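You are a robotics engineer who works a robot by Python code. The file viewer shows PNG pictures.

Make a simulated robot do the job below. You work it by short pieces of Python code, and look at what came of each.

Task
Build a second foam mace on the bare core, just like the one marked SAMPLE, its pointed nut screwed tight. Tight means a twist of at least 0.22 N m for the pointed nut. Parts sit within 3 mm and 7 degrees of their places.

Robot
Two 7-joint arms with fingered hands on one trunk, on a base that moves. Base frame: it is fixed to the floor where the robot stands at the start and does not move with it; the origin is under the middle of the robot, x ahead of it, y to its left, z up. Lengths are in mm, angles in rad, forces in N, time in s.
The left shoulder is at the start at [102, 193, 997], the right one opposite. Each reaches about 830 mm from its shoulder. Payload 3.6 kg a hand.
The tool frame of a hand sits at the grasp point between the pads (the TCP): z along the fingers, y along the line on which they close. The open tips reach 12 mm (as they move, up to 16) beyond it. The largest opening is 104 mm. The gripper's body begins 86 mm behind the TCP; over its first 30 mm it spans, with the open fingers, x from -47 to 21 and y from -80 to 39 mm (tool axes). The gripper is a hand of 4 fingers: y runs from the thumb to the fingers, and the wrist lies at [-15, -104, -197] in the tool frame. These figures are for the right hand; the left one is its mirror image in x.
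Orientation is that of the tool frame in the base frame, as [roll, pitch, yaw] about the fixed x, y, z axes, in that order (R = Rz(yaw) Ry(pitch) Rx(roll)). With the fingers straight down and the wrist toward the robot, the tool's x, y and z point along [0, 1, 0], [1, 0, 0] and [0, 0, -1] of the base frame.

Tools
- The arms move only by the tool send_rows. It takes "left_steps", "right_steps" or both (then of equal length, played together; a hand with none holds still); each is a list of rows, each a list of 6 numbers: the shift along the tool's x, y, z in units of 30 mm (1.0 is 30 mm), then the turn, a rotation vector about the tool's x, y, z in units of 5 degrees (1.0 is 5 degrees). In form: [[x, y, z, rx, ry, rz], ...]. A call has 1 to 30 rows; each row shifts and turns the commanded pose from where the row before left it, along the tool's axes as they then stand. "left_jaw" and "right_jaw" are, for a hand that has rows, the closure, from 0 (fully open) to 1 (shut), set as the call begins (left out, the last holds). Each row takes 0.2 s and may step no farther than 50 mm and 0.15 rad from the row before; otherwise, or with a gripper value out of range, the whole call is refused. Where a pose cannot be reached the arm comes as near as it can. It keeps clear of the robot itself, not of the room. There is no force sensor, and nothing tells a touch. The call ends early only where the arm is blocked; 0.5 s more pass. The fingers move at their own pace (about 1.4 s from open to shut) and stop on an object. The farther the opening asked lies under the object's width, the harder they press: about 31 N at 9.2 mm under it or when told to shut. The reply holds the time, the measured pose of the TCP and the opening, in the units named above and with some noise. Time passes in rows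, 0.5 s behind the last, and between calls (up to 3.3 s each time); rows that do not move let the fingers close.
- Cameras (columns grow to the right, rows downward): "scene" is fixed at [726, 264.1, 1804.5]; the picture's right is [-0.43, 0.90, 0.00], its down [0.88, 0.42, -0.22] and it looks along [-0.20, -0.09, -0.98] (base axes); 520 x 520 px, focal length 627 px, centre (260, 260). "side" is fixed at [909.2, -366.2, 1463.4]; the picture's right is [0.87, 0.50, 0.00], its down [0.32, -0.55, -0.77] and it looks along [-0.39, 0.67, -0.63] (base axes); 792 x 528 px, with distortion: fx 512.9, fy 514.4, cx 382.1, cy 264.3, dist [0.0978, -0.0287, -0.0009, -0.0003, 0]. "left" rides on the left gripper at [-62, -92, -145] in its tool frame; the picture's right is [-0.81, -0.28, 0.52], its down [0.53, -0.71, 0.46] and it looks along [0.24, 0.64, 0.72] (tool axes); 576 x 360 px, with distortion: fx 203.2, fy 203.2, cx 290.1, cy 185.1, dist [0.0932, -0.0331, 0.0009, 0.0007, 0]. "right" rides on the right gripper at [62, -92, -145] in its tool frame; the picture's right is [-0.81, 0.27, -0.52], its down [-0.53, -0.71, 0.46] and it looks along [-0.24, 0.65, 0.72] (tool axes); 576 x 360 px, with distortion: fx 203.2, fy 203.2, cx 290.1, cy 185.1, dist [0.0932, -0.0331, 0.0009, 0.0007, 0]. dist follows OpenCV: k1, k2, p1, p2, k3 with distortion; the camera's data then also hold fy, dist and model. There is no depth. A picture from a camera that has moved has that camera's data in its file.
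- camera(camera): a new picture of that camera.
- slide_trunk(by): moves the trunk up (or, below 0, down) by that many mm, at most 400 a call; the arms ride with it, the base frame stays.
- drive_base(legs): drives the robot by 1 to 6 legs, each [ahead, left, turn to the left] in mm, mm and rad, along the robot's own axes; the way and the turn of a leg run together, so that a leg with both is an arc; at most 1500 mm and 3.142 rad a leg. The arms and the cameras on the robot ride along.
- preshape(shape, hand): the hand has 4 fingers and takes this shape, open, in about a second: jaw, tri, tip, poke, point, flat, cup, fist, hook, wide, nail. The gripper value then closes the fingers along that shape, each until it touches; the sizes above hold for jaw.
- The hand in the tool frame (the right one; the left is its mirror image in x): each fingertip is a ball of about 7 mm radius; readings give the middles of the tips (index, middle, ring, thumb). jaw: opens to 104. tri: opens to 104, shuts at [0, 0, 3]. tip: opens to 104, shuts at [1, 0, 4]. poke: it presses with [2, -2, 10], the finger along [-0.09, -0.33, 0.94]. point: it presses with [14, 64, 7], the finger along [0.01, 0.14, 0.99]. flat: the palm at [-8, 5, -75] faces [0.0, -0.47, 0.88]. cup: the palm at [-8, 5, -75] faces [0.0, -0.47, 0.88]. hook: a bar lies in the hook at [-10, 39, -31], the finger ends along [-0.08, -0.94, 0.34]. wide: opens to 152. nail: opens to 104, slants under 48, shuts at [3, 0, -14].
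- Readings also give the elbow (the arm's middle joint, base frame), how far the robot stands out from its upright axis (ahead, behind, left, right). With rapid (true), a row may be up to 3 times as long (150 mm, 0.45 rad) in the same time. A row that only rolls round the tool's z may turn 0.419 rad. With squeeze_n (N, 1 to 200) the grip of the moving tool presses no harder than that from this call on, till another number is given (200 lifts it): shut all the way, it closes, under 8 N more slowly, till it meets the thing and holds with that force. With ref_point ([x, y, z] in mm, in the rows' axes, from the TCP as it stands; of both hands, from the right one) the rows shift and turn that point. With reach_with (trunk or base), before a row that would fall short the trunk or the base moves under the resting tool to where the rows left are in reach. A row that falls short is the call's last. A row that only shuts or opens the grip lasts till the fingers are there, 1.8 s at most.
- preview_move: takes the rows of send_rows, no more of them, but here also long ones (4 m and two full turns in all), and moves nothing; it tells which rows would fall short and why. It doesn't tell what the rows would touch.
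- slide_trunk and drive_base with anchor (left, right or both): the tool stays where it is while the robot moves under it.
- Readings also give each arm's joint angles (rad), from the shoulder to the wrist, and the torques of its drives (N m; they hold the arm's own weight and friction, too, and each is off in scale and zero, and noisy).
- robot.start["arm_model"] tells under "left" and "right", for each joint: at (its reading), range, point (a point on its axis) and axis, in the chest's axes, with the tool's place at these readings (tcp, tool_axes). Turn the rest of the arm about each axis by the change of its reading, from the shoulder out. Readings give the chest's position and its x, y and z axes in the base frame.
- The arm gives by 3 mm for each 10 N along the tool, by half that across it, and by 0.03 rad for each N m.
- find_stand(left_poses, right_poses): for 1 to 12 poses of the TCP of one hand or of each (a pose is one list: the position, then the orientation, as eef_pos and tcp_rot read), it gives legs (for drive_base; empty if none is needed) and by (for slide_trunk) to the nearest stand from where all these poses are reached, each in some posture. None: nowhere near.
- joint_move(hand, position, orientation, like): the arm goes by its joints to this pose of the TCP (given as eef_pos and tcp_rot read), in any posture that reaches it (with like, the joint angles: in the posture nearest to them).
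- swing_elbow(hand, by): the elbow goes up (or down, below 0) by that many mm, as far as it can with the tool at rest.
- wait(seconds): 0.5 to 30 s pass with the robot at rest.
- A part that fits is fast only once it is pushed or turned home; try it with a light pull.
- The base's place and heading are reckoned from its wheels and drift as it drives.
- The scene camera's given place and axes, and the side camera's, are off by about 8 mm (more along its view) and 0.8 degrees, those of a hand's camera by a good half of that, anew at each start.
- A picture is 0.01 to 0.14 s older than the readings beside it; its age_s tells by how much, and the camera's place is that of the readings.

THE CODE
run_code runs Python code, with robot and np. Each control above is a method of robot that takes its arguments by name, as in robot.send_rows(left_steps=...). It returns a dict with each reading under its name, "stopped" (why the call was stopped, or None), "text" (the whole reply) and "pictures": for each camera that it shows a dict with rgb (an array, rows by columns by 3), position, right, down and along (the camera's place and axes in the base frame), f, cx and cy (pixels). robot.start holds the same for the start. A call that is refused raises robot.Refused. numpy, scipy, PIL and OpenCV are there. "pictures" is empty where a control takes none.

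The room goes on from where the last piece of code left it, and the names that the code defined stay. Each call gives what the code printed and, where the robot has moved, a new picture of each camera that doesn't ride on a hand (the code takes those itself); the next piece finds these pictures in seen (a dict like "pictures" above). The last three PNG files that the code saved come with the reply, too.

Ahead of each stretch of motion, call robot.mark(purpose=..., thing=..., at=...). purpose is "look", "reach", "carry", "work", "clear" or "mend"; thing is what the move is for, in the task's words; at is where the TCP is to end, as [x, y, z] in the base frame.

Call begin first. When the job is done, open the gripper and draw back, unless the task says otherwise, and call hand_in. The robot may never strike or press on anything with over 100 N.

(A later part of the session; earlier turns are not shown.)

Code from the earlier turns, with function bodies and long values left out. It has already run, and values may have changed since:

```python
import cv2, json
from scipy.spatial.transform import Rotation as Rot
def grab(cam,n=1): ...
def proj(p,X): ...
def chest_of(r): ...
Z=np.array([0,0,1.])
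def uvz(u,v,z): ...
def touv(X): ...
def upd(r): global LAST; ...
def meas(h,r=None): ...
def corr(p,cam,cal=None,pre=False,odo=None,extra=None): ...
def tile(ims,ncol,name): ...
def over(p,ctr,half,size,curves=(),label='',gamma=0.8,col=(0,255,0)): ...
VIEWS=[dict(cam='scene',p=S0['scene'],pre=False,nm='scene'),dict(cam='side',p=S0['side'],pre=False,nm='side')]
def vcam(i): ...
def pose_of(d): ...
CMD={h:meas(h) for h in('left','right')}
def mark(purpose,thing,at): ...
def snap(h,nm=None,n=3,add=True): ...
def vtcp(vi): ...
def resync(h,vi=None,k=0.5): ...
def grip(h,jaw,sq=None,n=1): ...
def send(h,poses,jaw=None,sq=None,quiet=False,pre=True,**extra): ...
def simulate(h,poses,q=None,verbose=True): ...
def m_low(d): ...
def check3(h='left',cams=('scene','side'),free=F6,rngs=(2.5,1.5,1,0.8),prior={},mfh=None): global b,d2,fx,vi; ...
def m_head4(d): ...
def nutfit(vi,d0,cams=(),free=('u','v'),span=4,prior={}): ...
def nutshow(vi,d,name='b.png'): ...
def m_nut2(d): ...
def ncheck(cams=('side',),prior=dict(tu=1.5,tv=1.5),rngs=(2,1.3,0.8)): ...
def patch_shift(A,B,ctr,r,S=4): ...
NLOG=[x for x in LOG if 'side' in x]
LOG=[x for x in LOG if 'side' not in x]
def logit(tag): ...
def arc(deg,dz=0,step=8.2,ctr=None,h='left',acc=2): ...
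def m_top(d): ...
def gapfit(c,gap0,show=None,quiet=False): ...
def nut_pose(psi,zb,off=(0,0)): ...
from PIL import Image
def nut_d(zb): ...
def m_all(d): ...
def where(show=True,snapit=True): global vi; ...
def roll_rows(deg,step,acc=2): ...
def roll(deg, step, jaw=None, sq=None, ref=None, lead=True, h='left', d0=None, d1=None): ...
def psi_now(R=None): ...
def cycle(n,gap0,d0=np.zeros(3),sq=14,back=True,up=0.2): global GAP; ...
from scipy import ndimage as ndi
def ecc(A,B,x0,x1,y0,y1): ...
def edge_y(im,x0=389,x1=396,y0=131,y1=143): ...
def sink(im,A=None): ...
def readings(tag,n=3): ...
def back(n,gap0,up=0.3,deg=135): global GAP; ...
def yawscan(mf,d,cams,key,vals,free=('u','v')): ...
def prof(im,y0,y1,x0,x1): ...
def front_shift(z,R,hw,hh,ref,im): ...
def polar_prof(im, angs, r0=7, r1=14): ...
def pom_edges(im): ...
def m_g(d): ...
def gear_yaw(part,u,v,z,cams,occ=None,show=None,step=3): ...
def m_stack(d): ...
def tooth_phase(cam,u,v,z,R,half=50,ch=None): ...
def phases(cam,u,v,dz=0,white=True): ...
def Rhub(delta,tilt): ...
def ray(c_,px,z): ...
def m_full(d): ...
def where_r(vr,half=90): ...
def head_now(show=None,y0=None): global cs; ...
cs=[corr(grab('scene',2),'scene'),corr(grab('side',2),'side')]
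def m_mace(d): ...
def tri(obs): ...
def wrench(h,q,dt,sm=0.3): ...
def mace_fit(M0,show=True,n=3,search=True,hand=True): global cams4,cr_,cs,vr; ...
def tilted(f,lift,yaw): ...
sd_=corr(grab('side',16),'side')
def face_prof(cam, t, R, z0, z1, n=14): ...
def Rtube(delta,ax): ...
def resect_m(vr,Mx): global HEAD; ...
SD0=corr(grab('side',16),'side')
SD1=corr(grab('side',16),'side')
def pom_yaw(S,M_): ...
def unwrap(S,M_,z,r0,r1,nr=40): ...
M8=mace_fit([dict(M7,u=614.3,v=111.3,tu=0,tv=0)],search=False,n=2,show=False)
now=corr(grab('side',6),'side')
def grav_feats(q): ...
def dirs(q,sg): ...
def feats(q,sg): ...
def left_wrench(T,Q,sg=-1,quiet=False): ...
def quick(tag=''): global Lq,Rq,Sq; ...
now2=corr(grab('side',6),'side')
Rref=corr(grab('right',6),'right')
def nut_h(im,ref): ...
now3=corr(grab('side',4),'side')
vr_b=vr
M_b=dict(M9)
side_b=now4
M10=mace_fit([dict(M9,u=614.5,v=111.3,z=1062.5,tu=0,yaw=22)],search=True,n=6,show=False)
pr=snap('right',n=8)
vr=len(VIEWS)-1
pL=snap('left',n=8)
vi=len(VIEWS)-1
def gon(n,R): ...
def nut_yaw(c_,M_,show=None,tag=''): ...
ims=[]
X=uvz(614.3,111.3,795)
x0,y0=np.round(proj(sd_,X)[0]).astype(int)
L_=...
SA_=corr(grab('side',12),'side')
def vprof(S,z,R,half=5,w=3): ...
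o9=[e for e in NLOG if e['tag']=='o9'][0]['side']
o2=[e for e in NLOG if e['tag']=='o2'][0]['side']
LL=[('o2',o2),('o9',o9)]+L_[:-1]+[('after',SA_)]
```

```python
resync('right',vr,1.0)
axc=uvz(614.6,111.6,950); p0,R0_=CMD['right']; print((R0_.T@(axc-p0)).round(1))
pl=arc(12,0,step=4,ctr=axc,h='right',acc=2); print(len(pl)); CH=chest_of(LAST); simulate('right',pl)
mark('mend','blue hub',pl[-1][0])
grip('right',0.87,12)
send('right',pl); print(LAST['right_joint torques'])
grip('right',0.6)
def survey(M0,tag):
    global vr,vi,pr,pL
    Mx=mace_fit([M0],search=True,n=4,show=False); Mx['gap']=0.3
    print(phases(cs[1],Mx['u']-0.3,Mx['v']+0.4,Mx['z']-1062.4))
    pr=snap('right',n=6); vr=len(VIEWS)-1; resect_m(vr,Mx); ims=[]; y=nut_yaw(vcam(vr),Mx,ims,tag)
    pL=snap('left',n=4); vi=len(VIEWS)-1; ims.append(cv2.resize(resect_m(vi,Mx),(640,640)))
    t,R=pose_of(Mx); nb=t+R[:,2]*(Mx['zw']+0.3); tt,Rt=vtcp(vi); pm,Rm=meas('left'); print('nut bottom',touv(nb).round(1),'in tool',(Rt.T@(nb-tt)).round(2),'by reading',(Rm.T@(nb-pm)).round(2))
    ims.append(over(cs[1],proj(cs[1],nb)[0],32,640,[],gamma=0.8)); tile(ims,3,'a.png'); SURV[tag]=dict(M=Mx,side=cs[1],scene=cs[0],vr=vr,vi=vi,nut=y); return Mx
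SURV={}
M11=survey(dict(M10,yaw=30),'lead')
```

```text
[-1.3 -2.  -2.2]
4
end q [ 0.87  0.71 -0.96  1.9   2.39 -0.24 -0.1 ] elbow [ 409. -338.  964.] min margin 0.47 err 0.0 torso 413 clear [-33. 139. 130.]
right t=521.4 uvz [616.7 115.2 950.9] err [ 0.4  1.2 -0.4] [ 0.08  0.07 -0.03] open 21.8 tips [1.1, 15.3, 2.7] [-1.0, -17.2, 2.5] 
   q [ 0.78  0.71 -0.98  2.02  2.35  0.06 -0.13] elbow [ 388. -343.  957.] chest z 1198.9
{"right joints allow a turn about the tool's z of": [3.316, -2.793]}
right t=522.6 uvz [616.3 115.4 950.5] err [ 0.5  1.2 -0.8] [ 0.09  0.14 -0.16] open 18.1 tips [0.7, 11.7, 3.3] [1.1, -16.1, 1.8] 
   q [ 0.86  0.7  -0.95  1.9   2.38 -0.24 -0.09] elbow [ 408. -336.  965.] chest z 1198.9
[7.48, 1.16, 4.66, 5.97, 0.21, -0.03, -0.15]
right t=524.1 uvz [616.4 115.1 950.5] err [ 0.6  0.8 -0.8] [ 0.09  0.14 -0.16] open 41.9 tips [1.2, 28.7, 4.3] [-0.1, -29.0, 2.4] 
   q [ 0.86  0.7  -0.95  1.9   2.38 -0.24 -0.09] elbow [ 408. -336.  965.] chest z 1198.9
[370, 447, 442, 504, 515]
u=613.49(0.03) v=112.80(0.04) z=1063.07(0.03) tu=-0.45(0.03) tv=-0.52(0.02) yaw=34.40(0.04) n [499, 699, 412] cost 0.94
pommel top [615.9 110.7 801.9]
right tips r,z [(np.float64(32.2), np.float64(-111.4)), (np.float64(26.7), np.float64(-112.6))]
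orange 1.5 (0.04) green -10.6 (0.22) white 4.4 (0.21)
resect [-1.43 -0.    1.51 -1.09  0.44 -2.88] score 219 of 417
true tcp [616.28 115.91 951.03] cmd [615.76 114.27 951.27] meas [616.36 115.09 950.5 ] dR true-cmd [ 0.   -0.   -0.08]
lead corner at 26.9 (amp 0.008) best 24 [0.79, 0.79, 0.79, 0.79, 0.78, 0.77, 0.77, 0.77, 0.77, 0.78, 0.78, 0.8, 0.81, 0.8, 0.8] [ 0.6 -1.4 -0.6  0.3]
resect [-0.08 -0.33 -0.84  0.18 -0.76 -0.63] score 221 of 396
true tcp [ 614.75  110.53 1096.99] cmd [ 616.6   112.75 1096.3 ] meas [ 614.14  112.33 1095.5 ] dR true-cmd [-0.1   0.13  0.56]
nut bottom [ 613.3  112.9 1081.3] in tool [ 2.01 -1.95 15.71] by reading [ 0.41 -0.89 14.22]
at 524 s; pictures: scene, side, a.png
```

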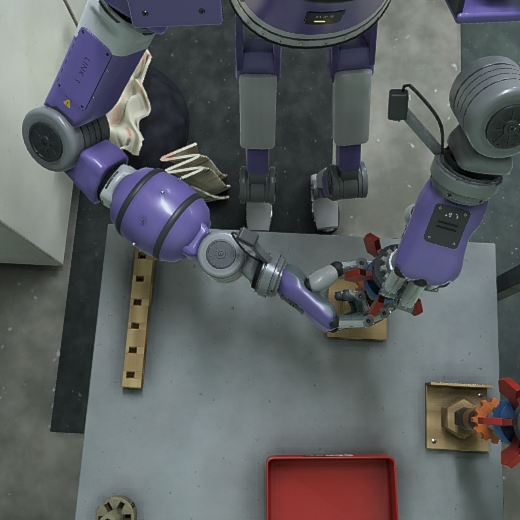

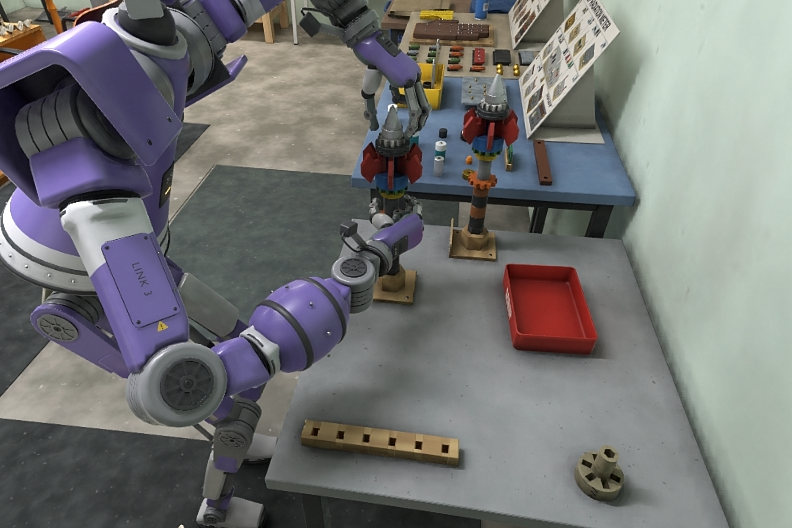

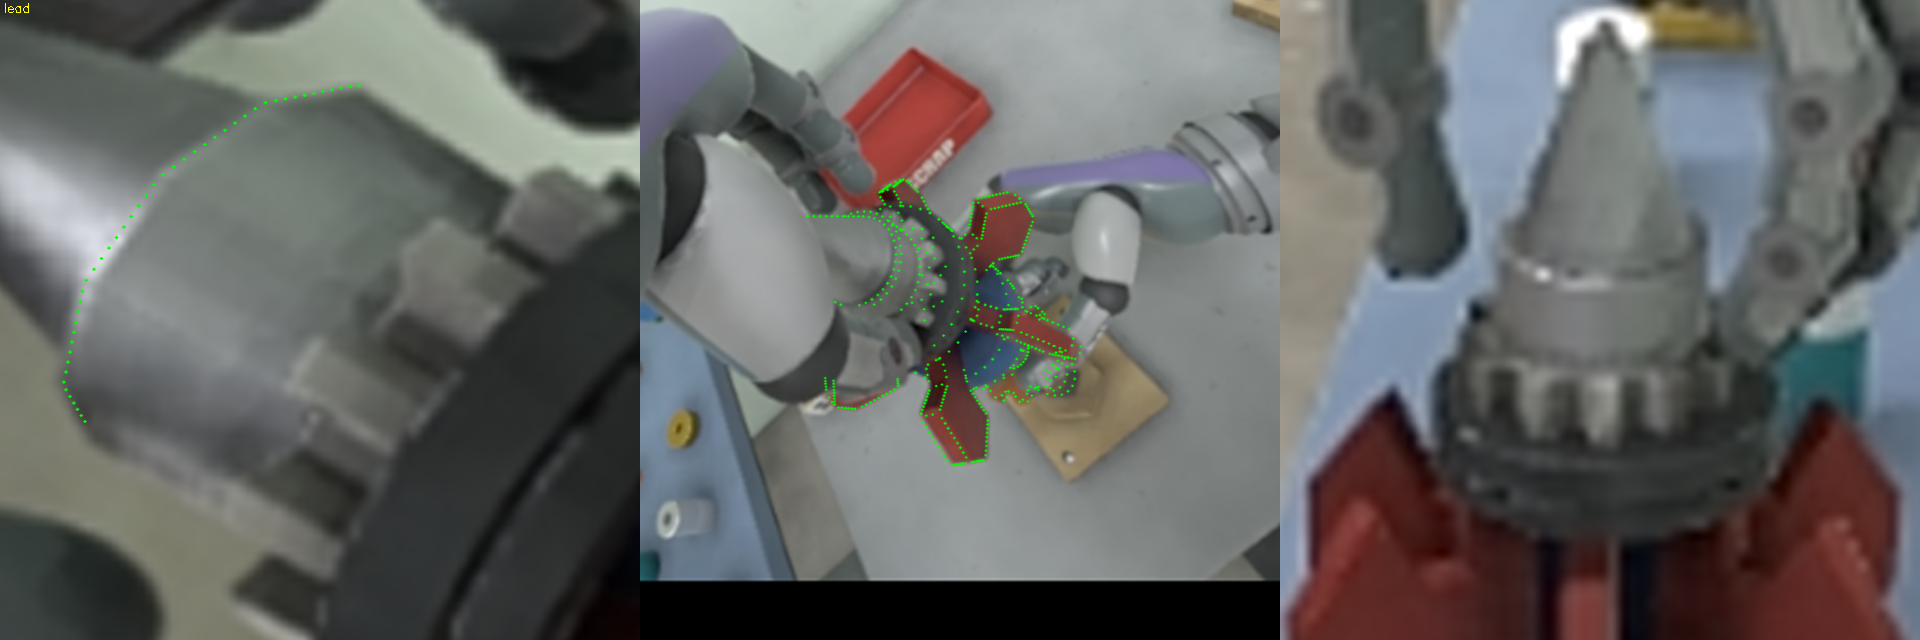

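```python
p0,R0_=CMD['left']; p1=p0+R0_@np.array([1.6,0.2,0])-Z*1.0
mark('work','pointed nut',p1)
send('left',[(p1,R0_)],quiet=True)
def lw(sg=-1): print('  tips',LAST['left_fingertips'][0],LAST['left_fingertips'][1],LAST['left_fingertips'][3],end=' '); return left_wrench([LAST['left_joint torques']],[LAST['left_joint angles']],sg)
grip('left',0.79,14); w=lw(0)
opened=False
if w[2]<4.0:
    roll(-26,8,lead=False); w=lw()
if w[2]>5: grip('left',0.54); opened=True; print('opened')
if opened: M12=survey(dict(M11,yaw=29),'t26')
else:
    Q1=quick('26'); tile(Q1,3,'a.png'); print(phases(Sq,613.2,113.2,0.6))
```

```text
{"left joints allow a turn about the tool's z of": [3.84, -2.618]}
left t=526.2 uvz [ 615.9  114.8 1095.2] err [-1.3  0.6 -0.1] [-0.09  0.12  0.42] open 26.1 tips [-8.7, 19.6, 4.3] [0.0, -19.0, 2.9] 
   q [ 2.52  0.78 -1.7   2.31  1.36 -1.27  1.28] elbow [ 449.  433. 1299.] chest z 1198.9
  tips [-8.7, 19.6, 4.3] [8.5, 19.6, 3.1] [0.0, -19.0, 2.9] force tool [ 0.4 -0.3 -0.3] Mz -0.002 +- 0.052 dt [-0.29  0.14  0.13  0.2  -0.03  0.1   0.02]
left t=527.7 uvz [ 616.1  112.7 1105.4] err [-0.9 -0.7 10.1] [-0.71 -0.65  0.46] open 21.5 tips [-9.1, 18.4, 4.6] [1.6, -11.0, 0.1] 
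   q [ 2.45  0.89 -1.65  2.23  1.56 -1.06  0.65] elbow [ 431.  461. 1280.] chest z 1200.0
   tq [3.54, -2.88, -1.08, 2.43, 0.52, -0.93, -0.24]
  tips [-9.1, 18.4, 4.6] [8.8, 13.5, 2.2] [1.6, -11.0, 0.1] force tool [  0.9  -1.3 -21.3] Mz 0.111 +- 0.055 dt [-6.95 -1.82 -7.74  3.05  0.89 -1.51 -0.23]
left t=528.9 uvz [ 615.3  112.9 1096.6] err [-1.7 -0.5  1.3] [-0.52  0.1   0.35] open 47.9 tips [-8.9, 30.3, 4.1] [0.0, -32.4, 2.1] 
   q [ 2.44  0.89 -1.66  2.23  1.55 -1.05  0.65] elbow [ 430.  460. 1280.] chest z 1198.5
opened
[629, 627, 554, 422, 371]
u=613.98(0.03) v=110.78(0.04) z=1062.68(0.03) tu=0.22(0.03) tv=-0.50(0.02) yaw=23.25(0.04) n [496, 759, 387] cost 0.81
pommel top [616.2 111.8 801.5]
right tips r,z [(np.float64(32.2), np.float64(-111.8)), (np.float64(26.8), np.float64(-112.1))]
orange -7.2 (0.05) green 9.9 (0.21) white -4.7 (0.31)
resect [-1.01  1.5   0.12  0.19 -1.85 -1.63] score 225 of 428
true tcp [614.71 114.99 951.23] cmd [615.76 114.27 951.27] meas [616.56 116.09 950.7 ] dR true-cmd [ 0.17 -0.01 -0.08]
t26 corner at 13.6 (amp 0.003) best 18 [0.69, 0.69, 0.7, 0.7, 0.7, 0.69, 0.7, 0.7, 0.7, 0.71, 0.7, 0.7, 0.69, 0.69, 0.68] [ 0.8 -2.5 -0.3  0.2]
resect [ 1.97  0.22 -3.07  1.45 -0.33  1.26] score 208 of 413
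true tcp [ 613.53  111.95 1097.8 ] cmd [ 616.99  113.44 1095.3 ] meas [ 615.26  112.95 1096.6 ] dR true-cmd [-0.5   0.01  0.46]
nut bottom [ 613.8  110.7 1080.9] in tool [-0.64  0.93 16.92] by reading [-2.51  0.3  15.74]
at 529 s; pictures: scene, side, a.png
```

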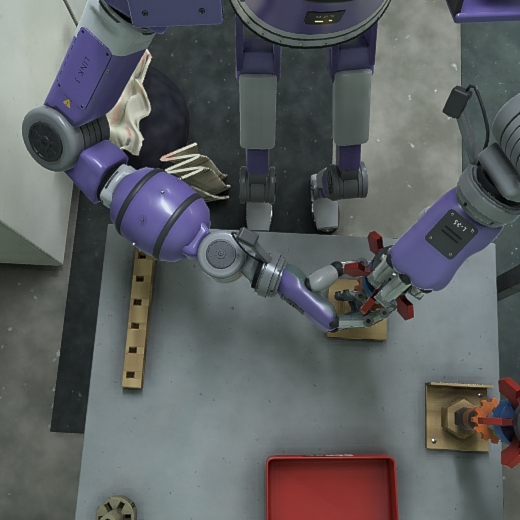

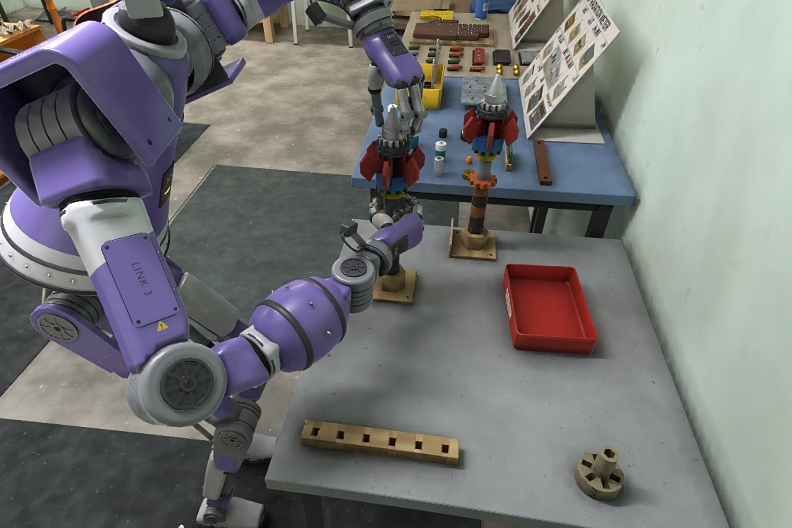

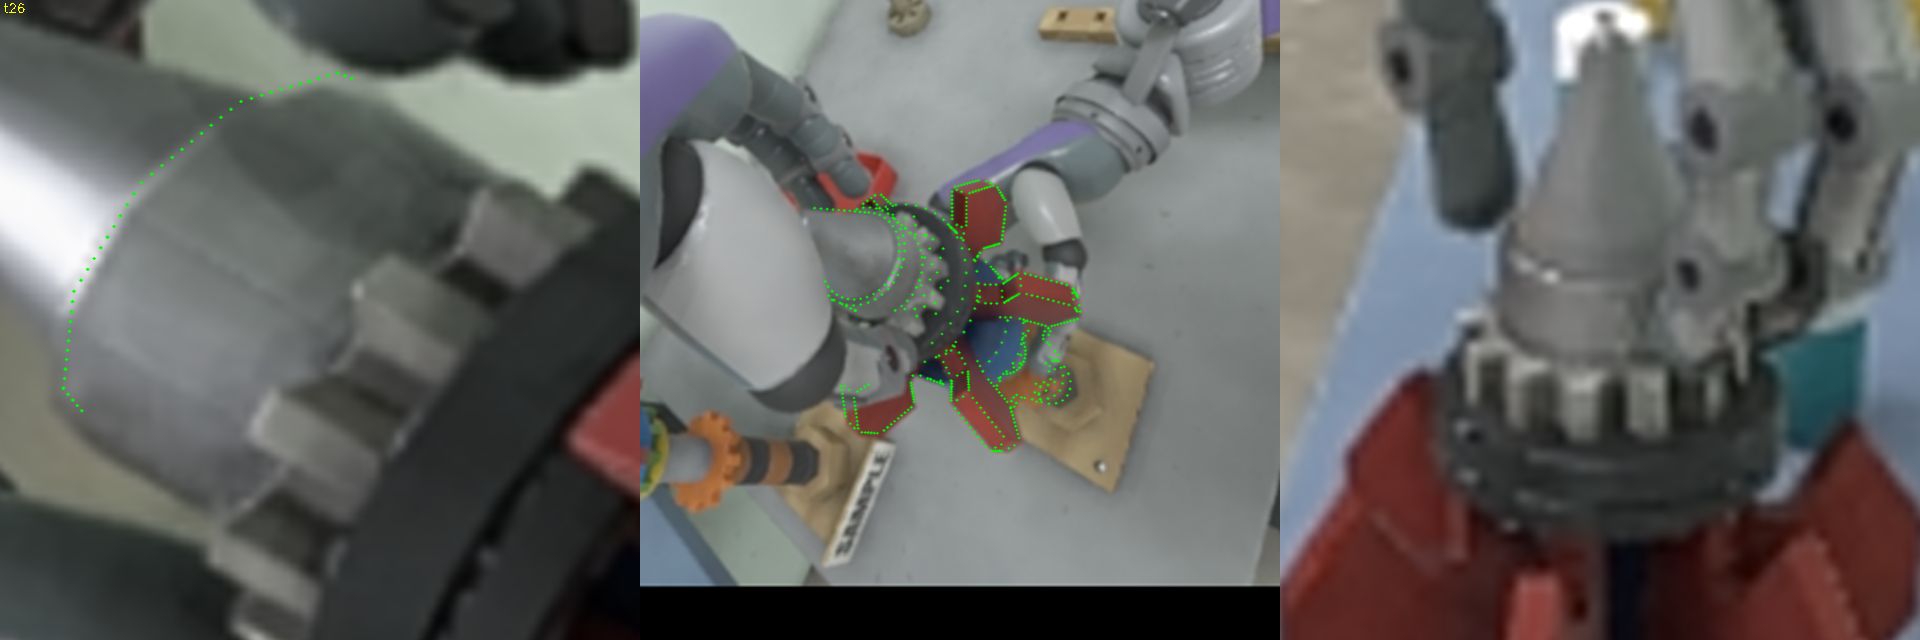

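```python
import inspect
def psi_of(r):
    R=Rot.from_euler('xyz',r['left_tcp_rot']).as_matrix(); return np.degrees(np.arctan2(R[1,1],R[0,1]))
print(len(LOG))
for i in range(len(LOG)-75,len(LOG)):
    r=LOG[i]
    if 'left_eef_pos' not in r: continue
    t=r['left_fingertips']
    print(i,'t %.1f'%r['time_s'],touv(r['left_eef_pos']).round(1),'psi %.1f'%psi_of(r),'op',r['left_opening'],t[0],t[1],t[3],'tq',r['left_joint torques'][3:],'R',r['right_opening'])
print([(i,v['cam'],v['p']['tips'][3].tolist()) for i,v in enumerate(VIEWS) if i>130 and v['cam']=='left'])
```

```text
, 4.1] [7.8, 31.6, 4.2] [-0.5, -32.4, 3.7] tq [-1.31, -0.9, -0.22, -0.11] R 76.5
23 t 396.0 [ 615.4  110.3 1097.4] psi -82.4 op 26.1 [-10.3, 20.2, 3.9] [7.6, 18.2, 3.1] [-1.0, -21.6, 3.6] tq [0.37, 0.73, 0.33, -0.04] R 76.5
24 t 396.5 [ 615.3  110.4 1097.4] psi -82.3 op 26.1 [-10.3, 20.2, 3.9] [7.6, 18.2, 3.1] [-1.0, -21.6, 3.6] tq [0.82, 0.54, 0.41, 0.02] R 76.5
25 t 397.0 [ 615.3  110.5 1097.3] psi -82.3 op 26.1 [-10.3, 20.2, 3.9] [7.6, 18.2, 3.1] [-1.0, -21.6, 3.6] tq [0.46, 0.53, 0.41, -0.06] R 76.5
26 t 397.5 [ 615.3  110.5 1097.3] psi -82.3 op 26.1 [-10.3, 20.2, 3.9] [7.6, 18.2, 3.1] [-1.0, -21.6, 3.6] tq [0.46, 0.55, 0.44, 0.05] R 76.5
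27 t 401.4 [ 615.5  111.5 1096.9] psi 53.0 op 49.1 [-8.8, 32.1, 3.9] [7.7, 31.0, 4.0] [0.2, -33.3, 2.9] tq [-1.21, -0.84, -0.32, -0.08] R 76.5
28 t 405.4 [ 614.9  110.1 1097.4] psi -82.1 op 24.1 [-8.4, 18.3, 4.1] [9.5, 17.0, 3.6] [-0.3, -23.1, 3.0] tq [0.34, 0.68, 0.24, 0.0] R 76.5
29 t 405.9 [ 615.   110.  1097.4] psi -82.1 op 24.1 [-8.4, 18.3, 4.1] [9.5, 17.0, 3.6] [-0.3, -23.1, 3.0] tq [0.59, 0.5, 0.43, 0.05] R 76.5
30 t 406.4 [ 615.   110.  1097.4] psi -82.0 op 24.1 [-8.4, 18.3, 4.1] [9.5, 17.0, 3.6] [-0.3, -23.1, 3.0] tq [0.71, 0.49, 0.35, -0.05] R 76.5
31 t 410.2 [ 617.6  112.5 1096.4] psi 53.1 op 49.5 [-9.8, 32.6, 4.8] [8.7, 32.4, 4.3] [-0.8, -33.4, 3.0] tq [-1.4, -0.7, -0.44, -0.05] R 76.5
32 t 412.7 [ 617.6  111.8 1097.5] psi 8.0 op 22.7 [-10.2, 18.2, 4.6] [9.3, 17.0, 4.1] [0.0, -23.8, 2.7] tq [-0.44, -0.62, 0.24, 0.03] R 76.5
33 t 413.2 [ 617.5  111.7 1097.5] psi 8.1 op 22.2 [-10.0, 17.7, 5.2] [9.0, 16.3, 3.8] [0.1, -23.0, 3.2] tq [-0.56, -0.65, 0.2, 0.01] R 76.5
34 t 414.9 [ 617.2  111.4 1097.8] psi -37.0 op 21.6 [-8.6, 17.3, 5.2] [9.0, 16.2, 2.2] [0.8, -21.9, 2.3] tq [-0.16, -0.14, 0.85, 0.02] R 76.5
35 t 415.4 [ 617.2  111.3 1097.8] psi -36.8 op 21.6 [-8.6, 17.3, 5.2] [9.0, 16.2, 2.2] [0.8, -21.9, 2.3] tq [-0.26, -0.11, 0.73, -0.02] R 76.5
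36 t 417.1 [ 616.3  109.2 1098.7] psi -82.3 op 20.8 [-8.6, 17.3, 5.2] [8.3, 16.4, 4.0] [0.8, -21.9, 2.3] tq [0.67, 0.6, 0.17, -0.07] R 76.5
37 t 417.6 [ 616.4  109.2 1098.6] psi -82.2 op 20.7 [-8.6, 17.3, 5.2] [8.3, 16.4, 4.0] [0.8, -21.9, 2.3] tq [0.98, 0.47, 0.27, 0.01] R 76.5
38 t 421.4 [ 618.1  112.7 1094.2] psi 53.1 op 50.1 [-8.4, 32.3, 3.6] [9.3, 31.3, 4.3] [0.6, -32.9, 3.1] tq [-1.12, -0.75, -0.39, 0.0] R 76.5
39 t 425.9 [ 617.9  112.9 1094.5] psi 52.8 op 50.1 [-8.4, 32.3, 3.6] [9.3, 31.3, 4.3] [0.6, -32.9, 3.1] tq [-0.92, -0.76, -0.29, 0.01] R 95.7
40 t 427.2 [ 617.9  112.9 1094.3] psi 52.8 op 50.1 [-8.4, 32.3, 3.6] [9.3, 31.3, 4.3] [0.6, -32.9, 3.1] tq [-1.41, -0.75, -0.26, 0.0] R 83.3
41 t 429.1 [ 618.   113.  1094.3] psi 52.8 op 50.1 [-8.4, 32.3, 3.6] [9.3, 31.3, 4.3] [0.6, -32.9, 3.1] tq [-1.05, -0.77, -0.27, -0.01] R 52.9
42 t 430.2 [ 617.9  112.9 1094.4] psi 52.8 op 50.1 [-8.4, 32.3, 3.6] [9.3, 31.3, 4.3] [0.6, -32.9, 3.1] tq [-1.15, -0.75, -0.25, 0.0] R 52.2
43 t 430.9 [ 616.6  112.9 1093.4] psi 52.8 op 50.1 [-8.4, 32.3, 3.6] [9.3, 31.3, 4.3] [0.6, -32.9, 3.1] tq [-1.35, -0.8, -0.25, -0.03] R 52.2
44 t 432.6 [ 616.8  112.2 1095.7] psi 52.8 op 26.3 [-8.2, 15.4, 2.9] [9.0, 20.1, 3.5] [0.4, -18.1, 2.2] tq [-0.33, -0.09, 0.12, -0.04] R 45.3
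45 t 440.1 [ 622.1  111.  1094.8] psi 13.1 op 0.2 [-6.7, -2.8, -0.5] [10.4, 0.6, -0.4] [0.1, 15.3, -6.0] tq [2.1, 1.02, 0.56, 0.01] R 39.9
46 t 440.8 [ 621.7  110.9 1094.7] psi 13.0 op 0.2 [-6.7, -2.8, -0.5] [9.2, 0.3, -1.2] [0.1, 15.3, -6.0] tq [2.19, 1.35, 0.99, 0.05] R 42.1
47 t 441.4 [ 621.3  111.5 1096.3] psi 13.2 op 0.2 [-7.8, -4.8, 0.7] [10.9, 0.9, -1.2] [-1.0, 14.7, -7.5] tq [2.59, 1.53, 1.31, 0.08] R 38.4
48 t 455.0 [ 619.4  106.3 1099.1] psi 12.4 op 0.2 [-9.9, -0.9, 2.1] [10.3, -4.7, -4.6] [-0.7, 17.1, -6.7] tq [0.83, 0.79, -2.37, -0.35] R 11.7
49 t 464.9 [ 617.5  107.9 1168.9] psi 12.8 op 0.2 [-8.6, -2.1, 1.7] [9.6, -4.1, -2.3] [-0.4, 16.4, -5.9] tq [-1.69, -0.76, 0.22, 0.0] R 12.1
50 t 468.2 [ 615.2  111.3 1188.5] psi 53.1 op 51.3 [-8.4, 32.8, 4.8] [9.2, 32.3, 3.8] [0.2, -34.1, 3.0] tq [-1.76, -0.81, -0.21, -0.06] R 0.1
51 t 472.2 [ 615.3  111.4 1188.4] psi 52.9 op 51.3 [-8.4, 32.8, 4.8] [9.2, 32.3, 3.8] [0.2, -34.1, 3.0] tq [-2.08, -0.82, -0.17, 0.01] R 58.2
52 t 473.7 [ 615.3  111.2 1188.4] psi 52.9 op 51.3 [-8.4, 32.8, 4.8] [9.2, 32.3, 3.8] [0.2, -34.1, 3.0] tq [-1.67, -0.8, -0.2, 0.03] R 58.3
53 t 475.2 [ 615.3  111.4 1188.4] psi 52.9 op 51.3 [-8.4, 32.8, 4.8] [9.2, 32.3, 3.8] [0.2, -34.1, 3.0] tq [-1.88, -0.8, -0.19, -0.06] R 19.2
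54 t 477.8 [ 615.3  111.5 1188.4] psi 52.9 op 51.3 [-8.4, 32.8, 4.8] [9.2, 32.3, 3.8] [0.2, -34.1, 3.0] tq [-1.75, -0.83, -0.21, -0.03] R 18.0
55 t 480.9 [ 615.4  111.4 1188.3] psi 52.9 op 51.3 [-8.4, 32.8, 4.8] [9.2, 32.3, 3.8] [0.2, -34.1, 3.0] tq [-1.53, -0.82, -0.19, 0.02] R 18.4
56 t 492.6 [ 615.3  111.3 1188.3] psi 52.9 op 51.3 [-8.4, 32.8, 4.8] [9.2, 32.3, 3.8] [0.2, -34.1, 3.0] tq [-1.67, -0.83, -0.19, 0.01] R 13.9
57 t 494.4 [ 615.2  111.3 1188.4] psi 52.9 op 51.3 [-8.4, 32.8, 4.8] [9.2, 32.3, 3.8] [0.2, -34.1, 3.0] tq [-1.78, -0.82, -0.2, 0.0] R 12.7
58 t 498.7 [ 616.6  111.1 1099.1] psi 52.9 op 51.3 [-8.4, 32.8, 4.8] [9.2, 32.3, 3.8] [0.2, -34.1, 3.0] tq [-1.21, -0.68, -0.26, -0.04] R 14.6
59 t 499.5 [ 616.5  113.3 1095.1] psi 52.9 op 51.3 [-8.4, 32.8, 4.8] [9.2, 32.3, 3.8] [0.2, -34.1, 3.0] tq [-0.91, -0.68, -0.31, 0.05] R 13.3
60 t 501.3 [ 617.5  111.  1106.9] psi 53.0 op 23.5 [-8.3, 14.6, 3.1] [8.8, 16.7, 1.7] [-3.0, -11.9, 0.0] tq [1.92, 1.43, -0.04, -0.27] R 11.5
61 t 503.8 [ 617.1  112.4 1096.1] psi 53.0 op 46.3 [-8.3, 31.0, 4.6] [10.1, 30.8, 3.9] [-0.2, -31.9, 2.0] tq [-0.99, -0.75, -0.33, -0.04] R 12.2
62 t 504.9 [ 615.3  114.7 1095.5] psi 53.0 op 46.3 [-8.3, 31.0, 4.6] [10.1, 30.8, 3.9] [-0.2, -31.9, 2.0] tq [-1.04, -0.78, -0.32, -0.06] R 11.8
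63 t 506.4 [ 616.2  113.4 1097.5] psi 52.9 op 26.5 [-7.5, 17.9, 3.2] [8.4, 19.0, 3.3] [-0.7, -19.2, 2.5] tq [0.34, 0.16, -0.25, -0.12] R 13.4
64 t 512.3 [ 615.4  113.2 1096.2] psi 53.0 op 46.5 [-9.6, 30.5, 3.6] [9.1, 31.0, 3.2] [0.2, -31.9, 3.5] tq [-1.0, -0.72, -0.28, 0.03] R 14.0
65 t 514.2 [ 615.4  113.2 1096.1] psi 53.0 op 46.5 [-9.6, 30.5, 3.6] [9.1, 31.0, 3.2] [0.2, -31.9, 3.5] tq [-0.99, -0.79, -0.31, 0.0] R 44.2
66 t 514.8 [ 615.3  116.1 1097.4] psi 52.8 op 46.5 [-9.6, 30.5, 3.6] [9.1, 31.0, 3.2] [0.2, -31.9, 3.5] tq [-0.96, -0.7, -0.33, -0.08] R 44.2
67 t 516.1 [ 615.3  116.  1097.2] psi 52.8 op 29.7 [-8.4, 22.4, 4.5] [8.5, 21.8, 3.6] [-0.1, -20.2, 2.2] tq [-1.01, -0.84, -0.33, -0.01] R 44.2
68 t 517.8 [ 615.   110.7 1104. ] psi 7.9 op 25.7 [-7.3, 17.3, 3.6] [9.2, 21.2, 3.5] [0.5, -13.0, 0.9] tq [1.58, 0.87, -0.32, -0.05] R 44.2
69 t 520.0 [ 613.8  112.3 1095.6] psi 7.9 op 46.8 [-8.9, 31.0, 4.6] [9.2, 31.2, 3.6] [-0.3, -32.4, 2.6] tq [-0.8, -0.87, 0.12, 0.01] R 43.8
70 t 521.4 [ 614.   112.4 1095.7] psi 7.9 op 47.1 [-8.9, 31.0, 4.6] [9.2, 31.2, 3.6] [-0.3, -32.4, 2.6] tq [-0.83, -0.75, 0.26, 0.01] R 21.8
71 t 522.6 [ 614.1  112.5 1095.6] psi 7.9 op 47.1 [-8.9, 31.0, 4.6] [9.2, 31.2, 3.6] [-0.3, -32.4, 2.6] tq [-0.76, -0.76, 0.27, 0.0] R 18.1
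72 t 524.1 [ 614.1  112.3 1095.5] psi 7.9 op 47.1 [-8.9, 31.0, 4.6] [9.2, 31.2, 3.6] [-0.3, -32.4, 2.6] tq [-0.86, -0.79, 0.27, -0.03] R 41.9
73 t 524.9 [ 616.   115.  1095.1] psi 7.9 op 47.1 [-8.9, 31.0, 4.6] [9.2, 31.2, 3.6] [-0.3, -32.4, 2.6] tq [-0.86, -0.8, 0.32, -0.05] R 41.8
74 t 526.2 [ 615.9  114.8 1095.2] psi 7.9 op 26.1 [-8.7, 19.6, 4.3] [8.5, 19.6, 3.1] [0.0, -19.0, 2.9] tq [-0.55, -0.68, 0.36, 0.0] R 42.3
75 t 527.7 [ 616.1  112.7 1105.4] psi -18.0 op 21.5 [-9.1, 18.4, 4.6] [8.8, 13.5, 2.2] [1.6, -11.0, 0.1] tq [2.43, 0.52, -0.93, -0.24] R 42.3
76 t 528.9 [ 615.3  112.9 1096.6] psi -18.1 op 47.9 [-8.9, 30.3, 4.1] [9.4, 30.8, 4.4] [0.0, -32.4, 2.1] tq [-0.4, -0.51, 0.5, 0.08] R 42.3
[(132, 'left', [0.6, -32.9, 3.1]), (137, 'left', [-0.7, 17.1, -6.7]), (140, 'left', [-0.4, 16.4, -5.9]), (149, 'left', [0.2, -34.1, 3.0]), (151, 'left', [0.2, -31.9, 3.5]), (154, 'left', [-0.3, -32.4, 2.6]), (157, 'left', [-0.3, -32.4, 2.6]), (160, 'left', [0.0, -32.4, 2.1])]
at 529 s; pictures: none, as the robot has not moved
```

```python
M13=survey(dict(M12,yaw=24),'rest')
print({k:round(float(M13[k]),2) for k in ['u','v','z','tu','tv','yaw','zw','zn']})
Image.fromarray(cv2.resize(np.asarray(pr['rgb'],np.uint8),None,fx=2.6,fy=2.6,interpolation=cv2.INTER_CUBIC)).save('b.png')
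Image.fromarray(cv2.resize(np.asarray(pL['rgb'],np.uint8),None,fx=2.6,fy=2.6,interpolation=cv2.INTER_CUBIC)).save('c.png')
```

```text
[439, 635, 628, 544, 387]
u=613.97(0.03) v=110.74(0.04) z=1062.71(0.03) tu=0.27(0.03) tv=-0.50(0.02) yaw=23.22(0.04) n [497, 752, 394] cost 0.80
pommel top [616.3 112.  801.5]
right tips r,z [(np.float64(32.2), np.float64(-111.8)), (np.float64(26.8), np.float64(-112.1))]
orange -7.1 (0.05) green 9.9 (0.21) white -4.7 (0.31)
resect [-1.04  1.5   0.13  0.29 -1.78 -1.5 ] score 222 of 427
true tcp [614.72 115.01 951.25] cmd [615.76 114.27 951.27] meas [616.56 116.09 950.7 ] dR true-cmd [ 0.17 -0.01 -0.09]
rest corner at 13.5 (amp 0.005) best 18 [0.69, 0.69, 0.7, 0.7, 0.7, 0.69, 0.71, 0.7, 0.71, 0.71, 0.7, 0.69, 0.69, 0.68, 0.68] [ 1.1 -1.5  0.2  0.2]
resect [ 1.99  0.07 -2.77  1.31 -0.37  1.49] score 204 of 405
true tcp [ 613.74  111.76 1097.63] cmd [ 616.99  113.44 1095.3 ] meas [ 615.26  112.95 1096.6 ] dR true-cmd [-0.48  0.01  0.45]
nut bottom [ 613.8  110.7 1080.9] in tool [-0.69  0.69 16.72] by reading [-2.56  0.33 15.7 ]
{'u': 613.97, 'v': 110.74, 'z': 1062.71, 'tu': 0.27, 'tv': -0.5, 'yaw': 23.22, 'zw': 17.91, 'zn': 18.74}
at 529 s; pictures: a.png, b.png, c.png
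```

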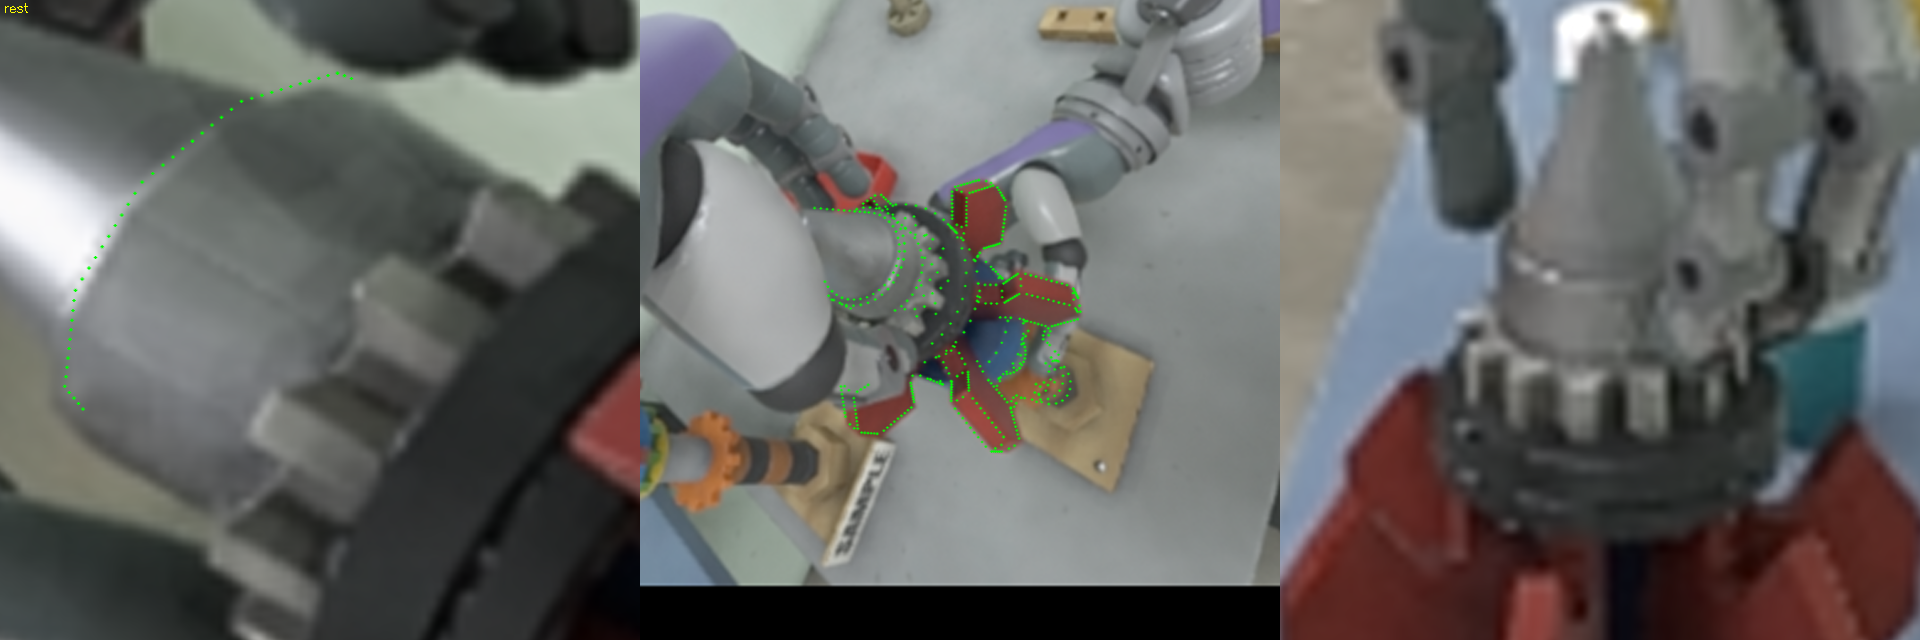

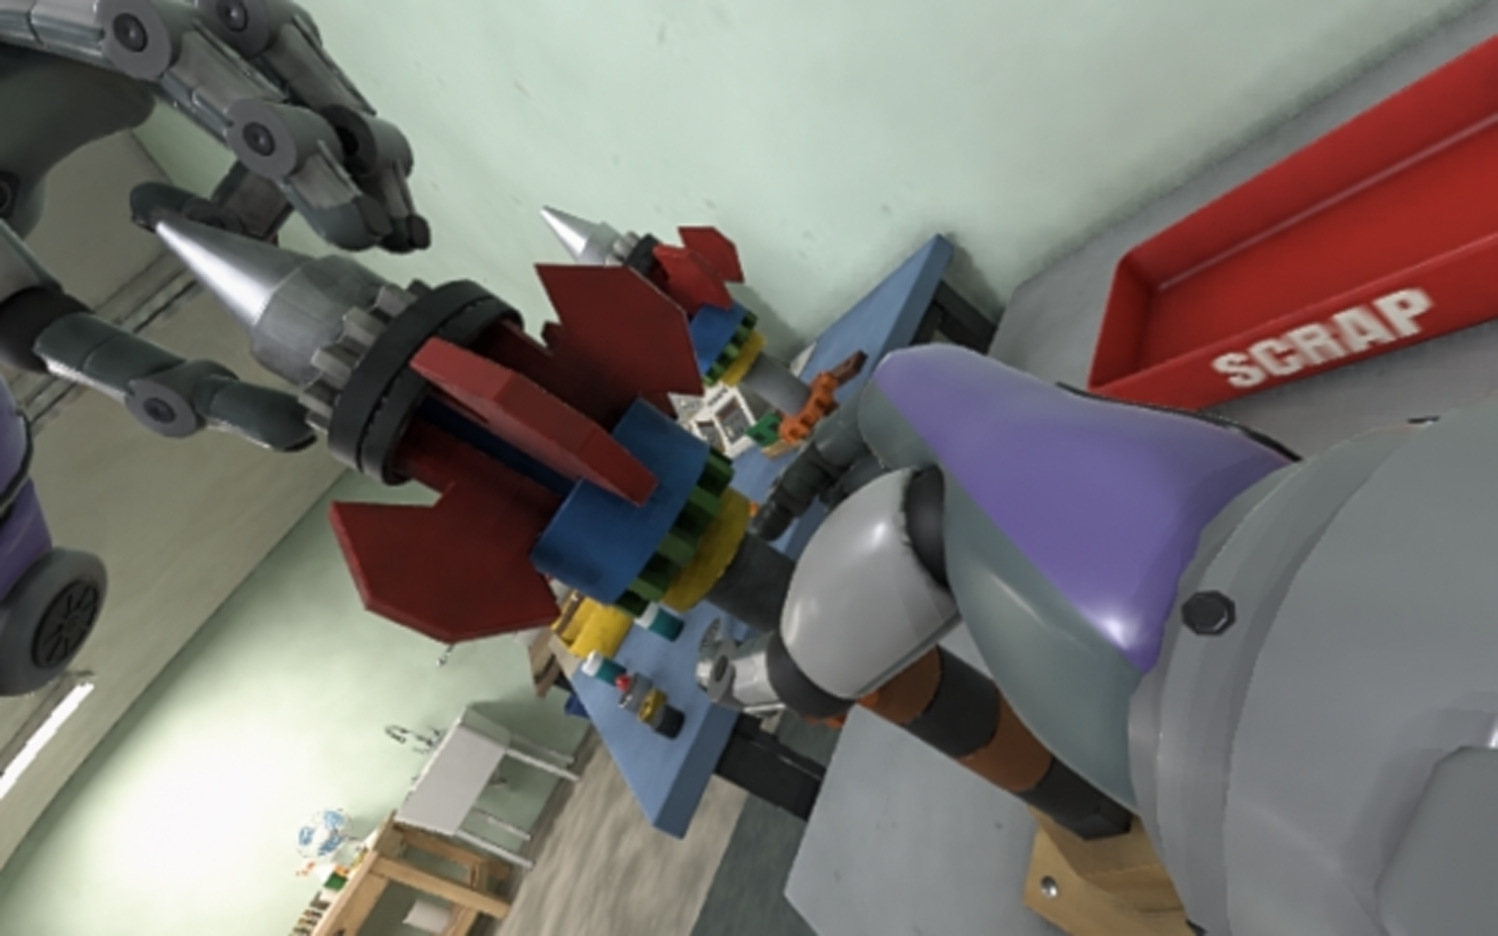

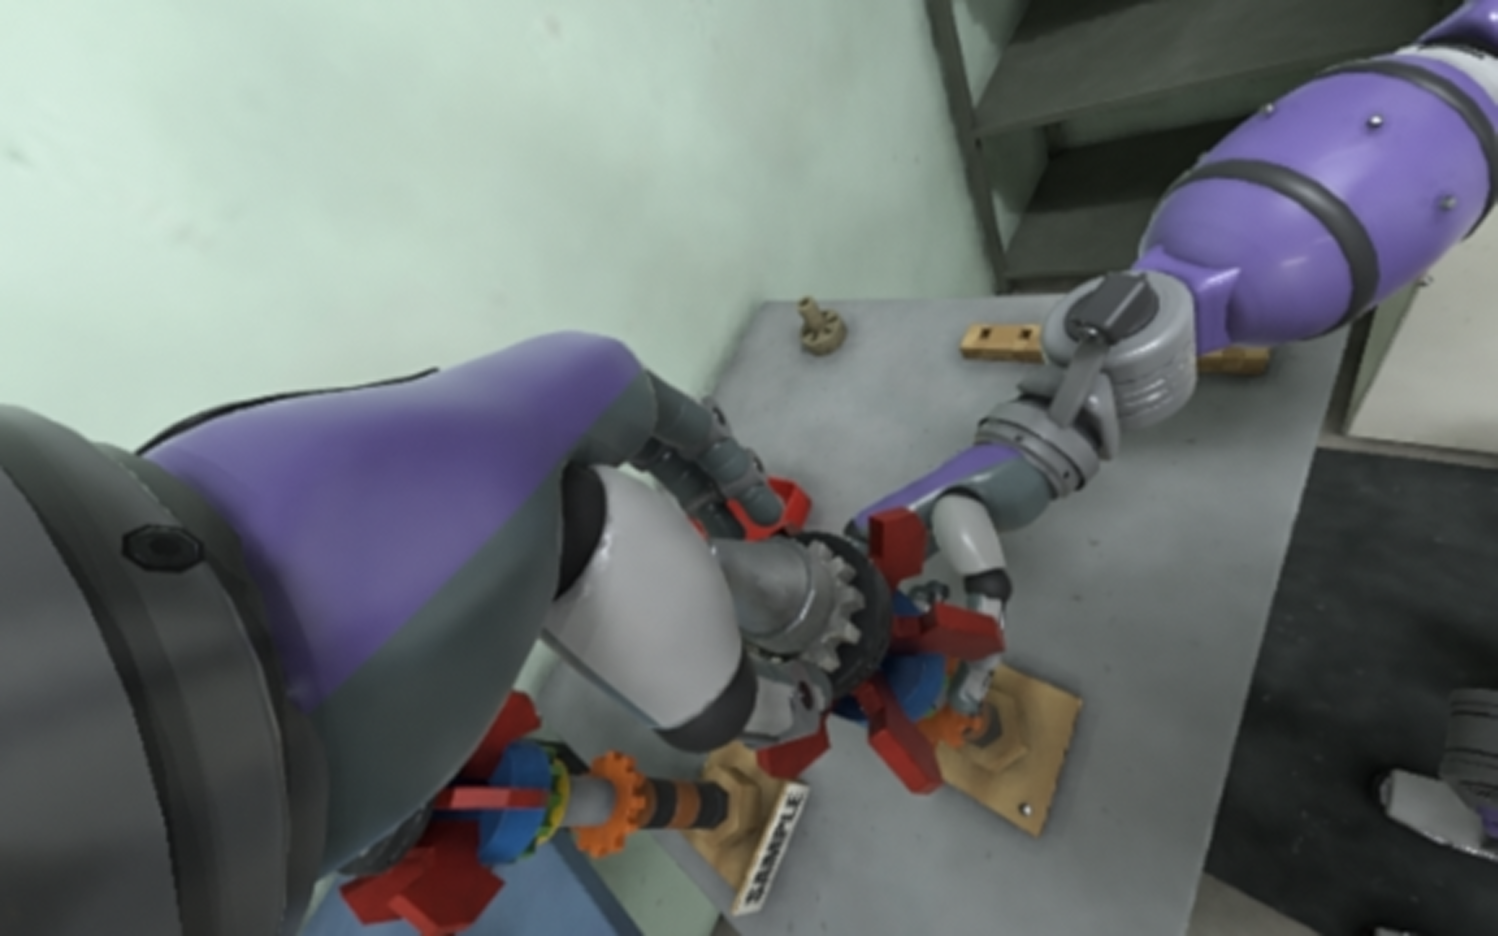

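```python
tt,Rt=vtcp(vi)
tips=np.mean([np.array(LOG[i]['left_fingertips']) for i in (69,76)],0)
tips=np.array(LAST['left_fingertips'])
W=tt+tips@Rt.T
print(np.array([touv(w) for w in W]).round(1))
t_,R_=pose_of(M13)
def ball(c_,X,r=7):
    d=X-c_['position']; d/=np.linalg.norm(d); a=np.cross(d,Z); a/=np.linalg.norm(a); b=np.cross(d,a); an=np.linspace(0,2*np.pi,40)
    return proj(c_,X+r*(np.outer(np.cos(an),a)+np.outer(np.sin(an),b)))
def ring(c_,z,r):
    an=np.linspace(0,2*np.pi,60); return proj(c_,t_+np.c_[r*np.cos(an),r*np.sin(an),np.full(60,z)]@R_.T)
ims=[]
for c_,half in ((vcam(vr),75),(vcam(vi),55),(cs[1],42)):
    cur=[ball(c_,W[k]) for k in (0,1,3)]+[ring(c_,33,17.2),ring(c_,18,17.2),ring(c_,18,24.5)]
    ims.append(over(c_,proj(c_,t_+R_[:,2]*32)[0],half,900,cur,gamma=0.8,col=[(0,255,0),(0,255,255),(255,0,255),(255,255,0),(255,128,0),(255,0,0)]))
tile(ims[:2],2,'a.png'); tile(ims[2:],1,'b.png')
```

```text
[[ 631.    85.3 1093.7]
 [ 643.3   98.8 1093.3]
 [ 625.3  136.4 1152.3]
 [ 589.1  132.8 1095.4]]
at 529 s; pictures: a.png, b.png
```

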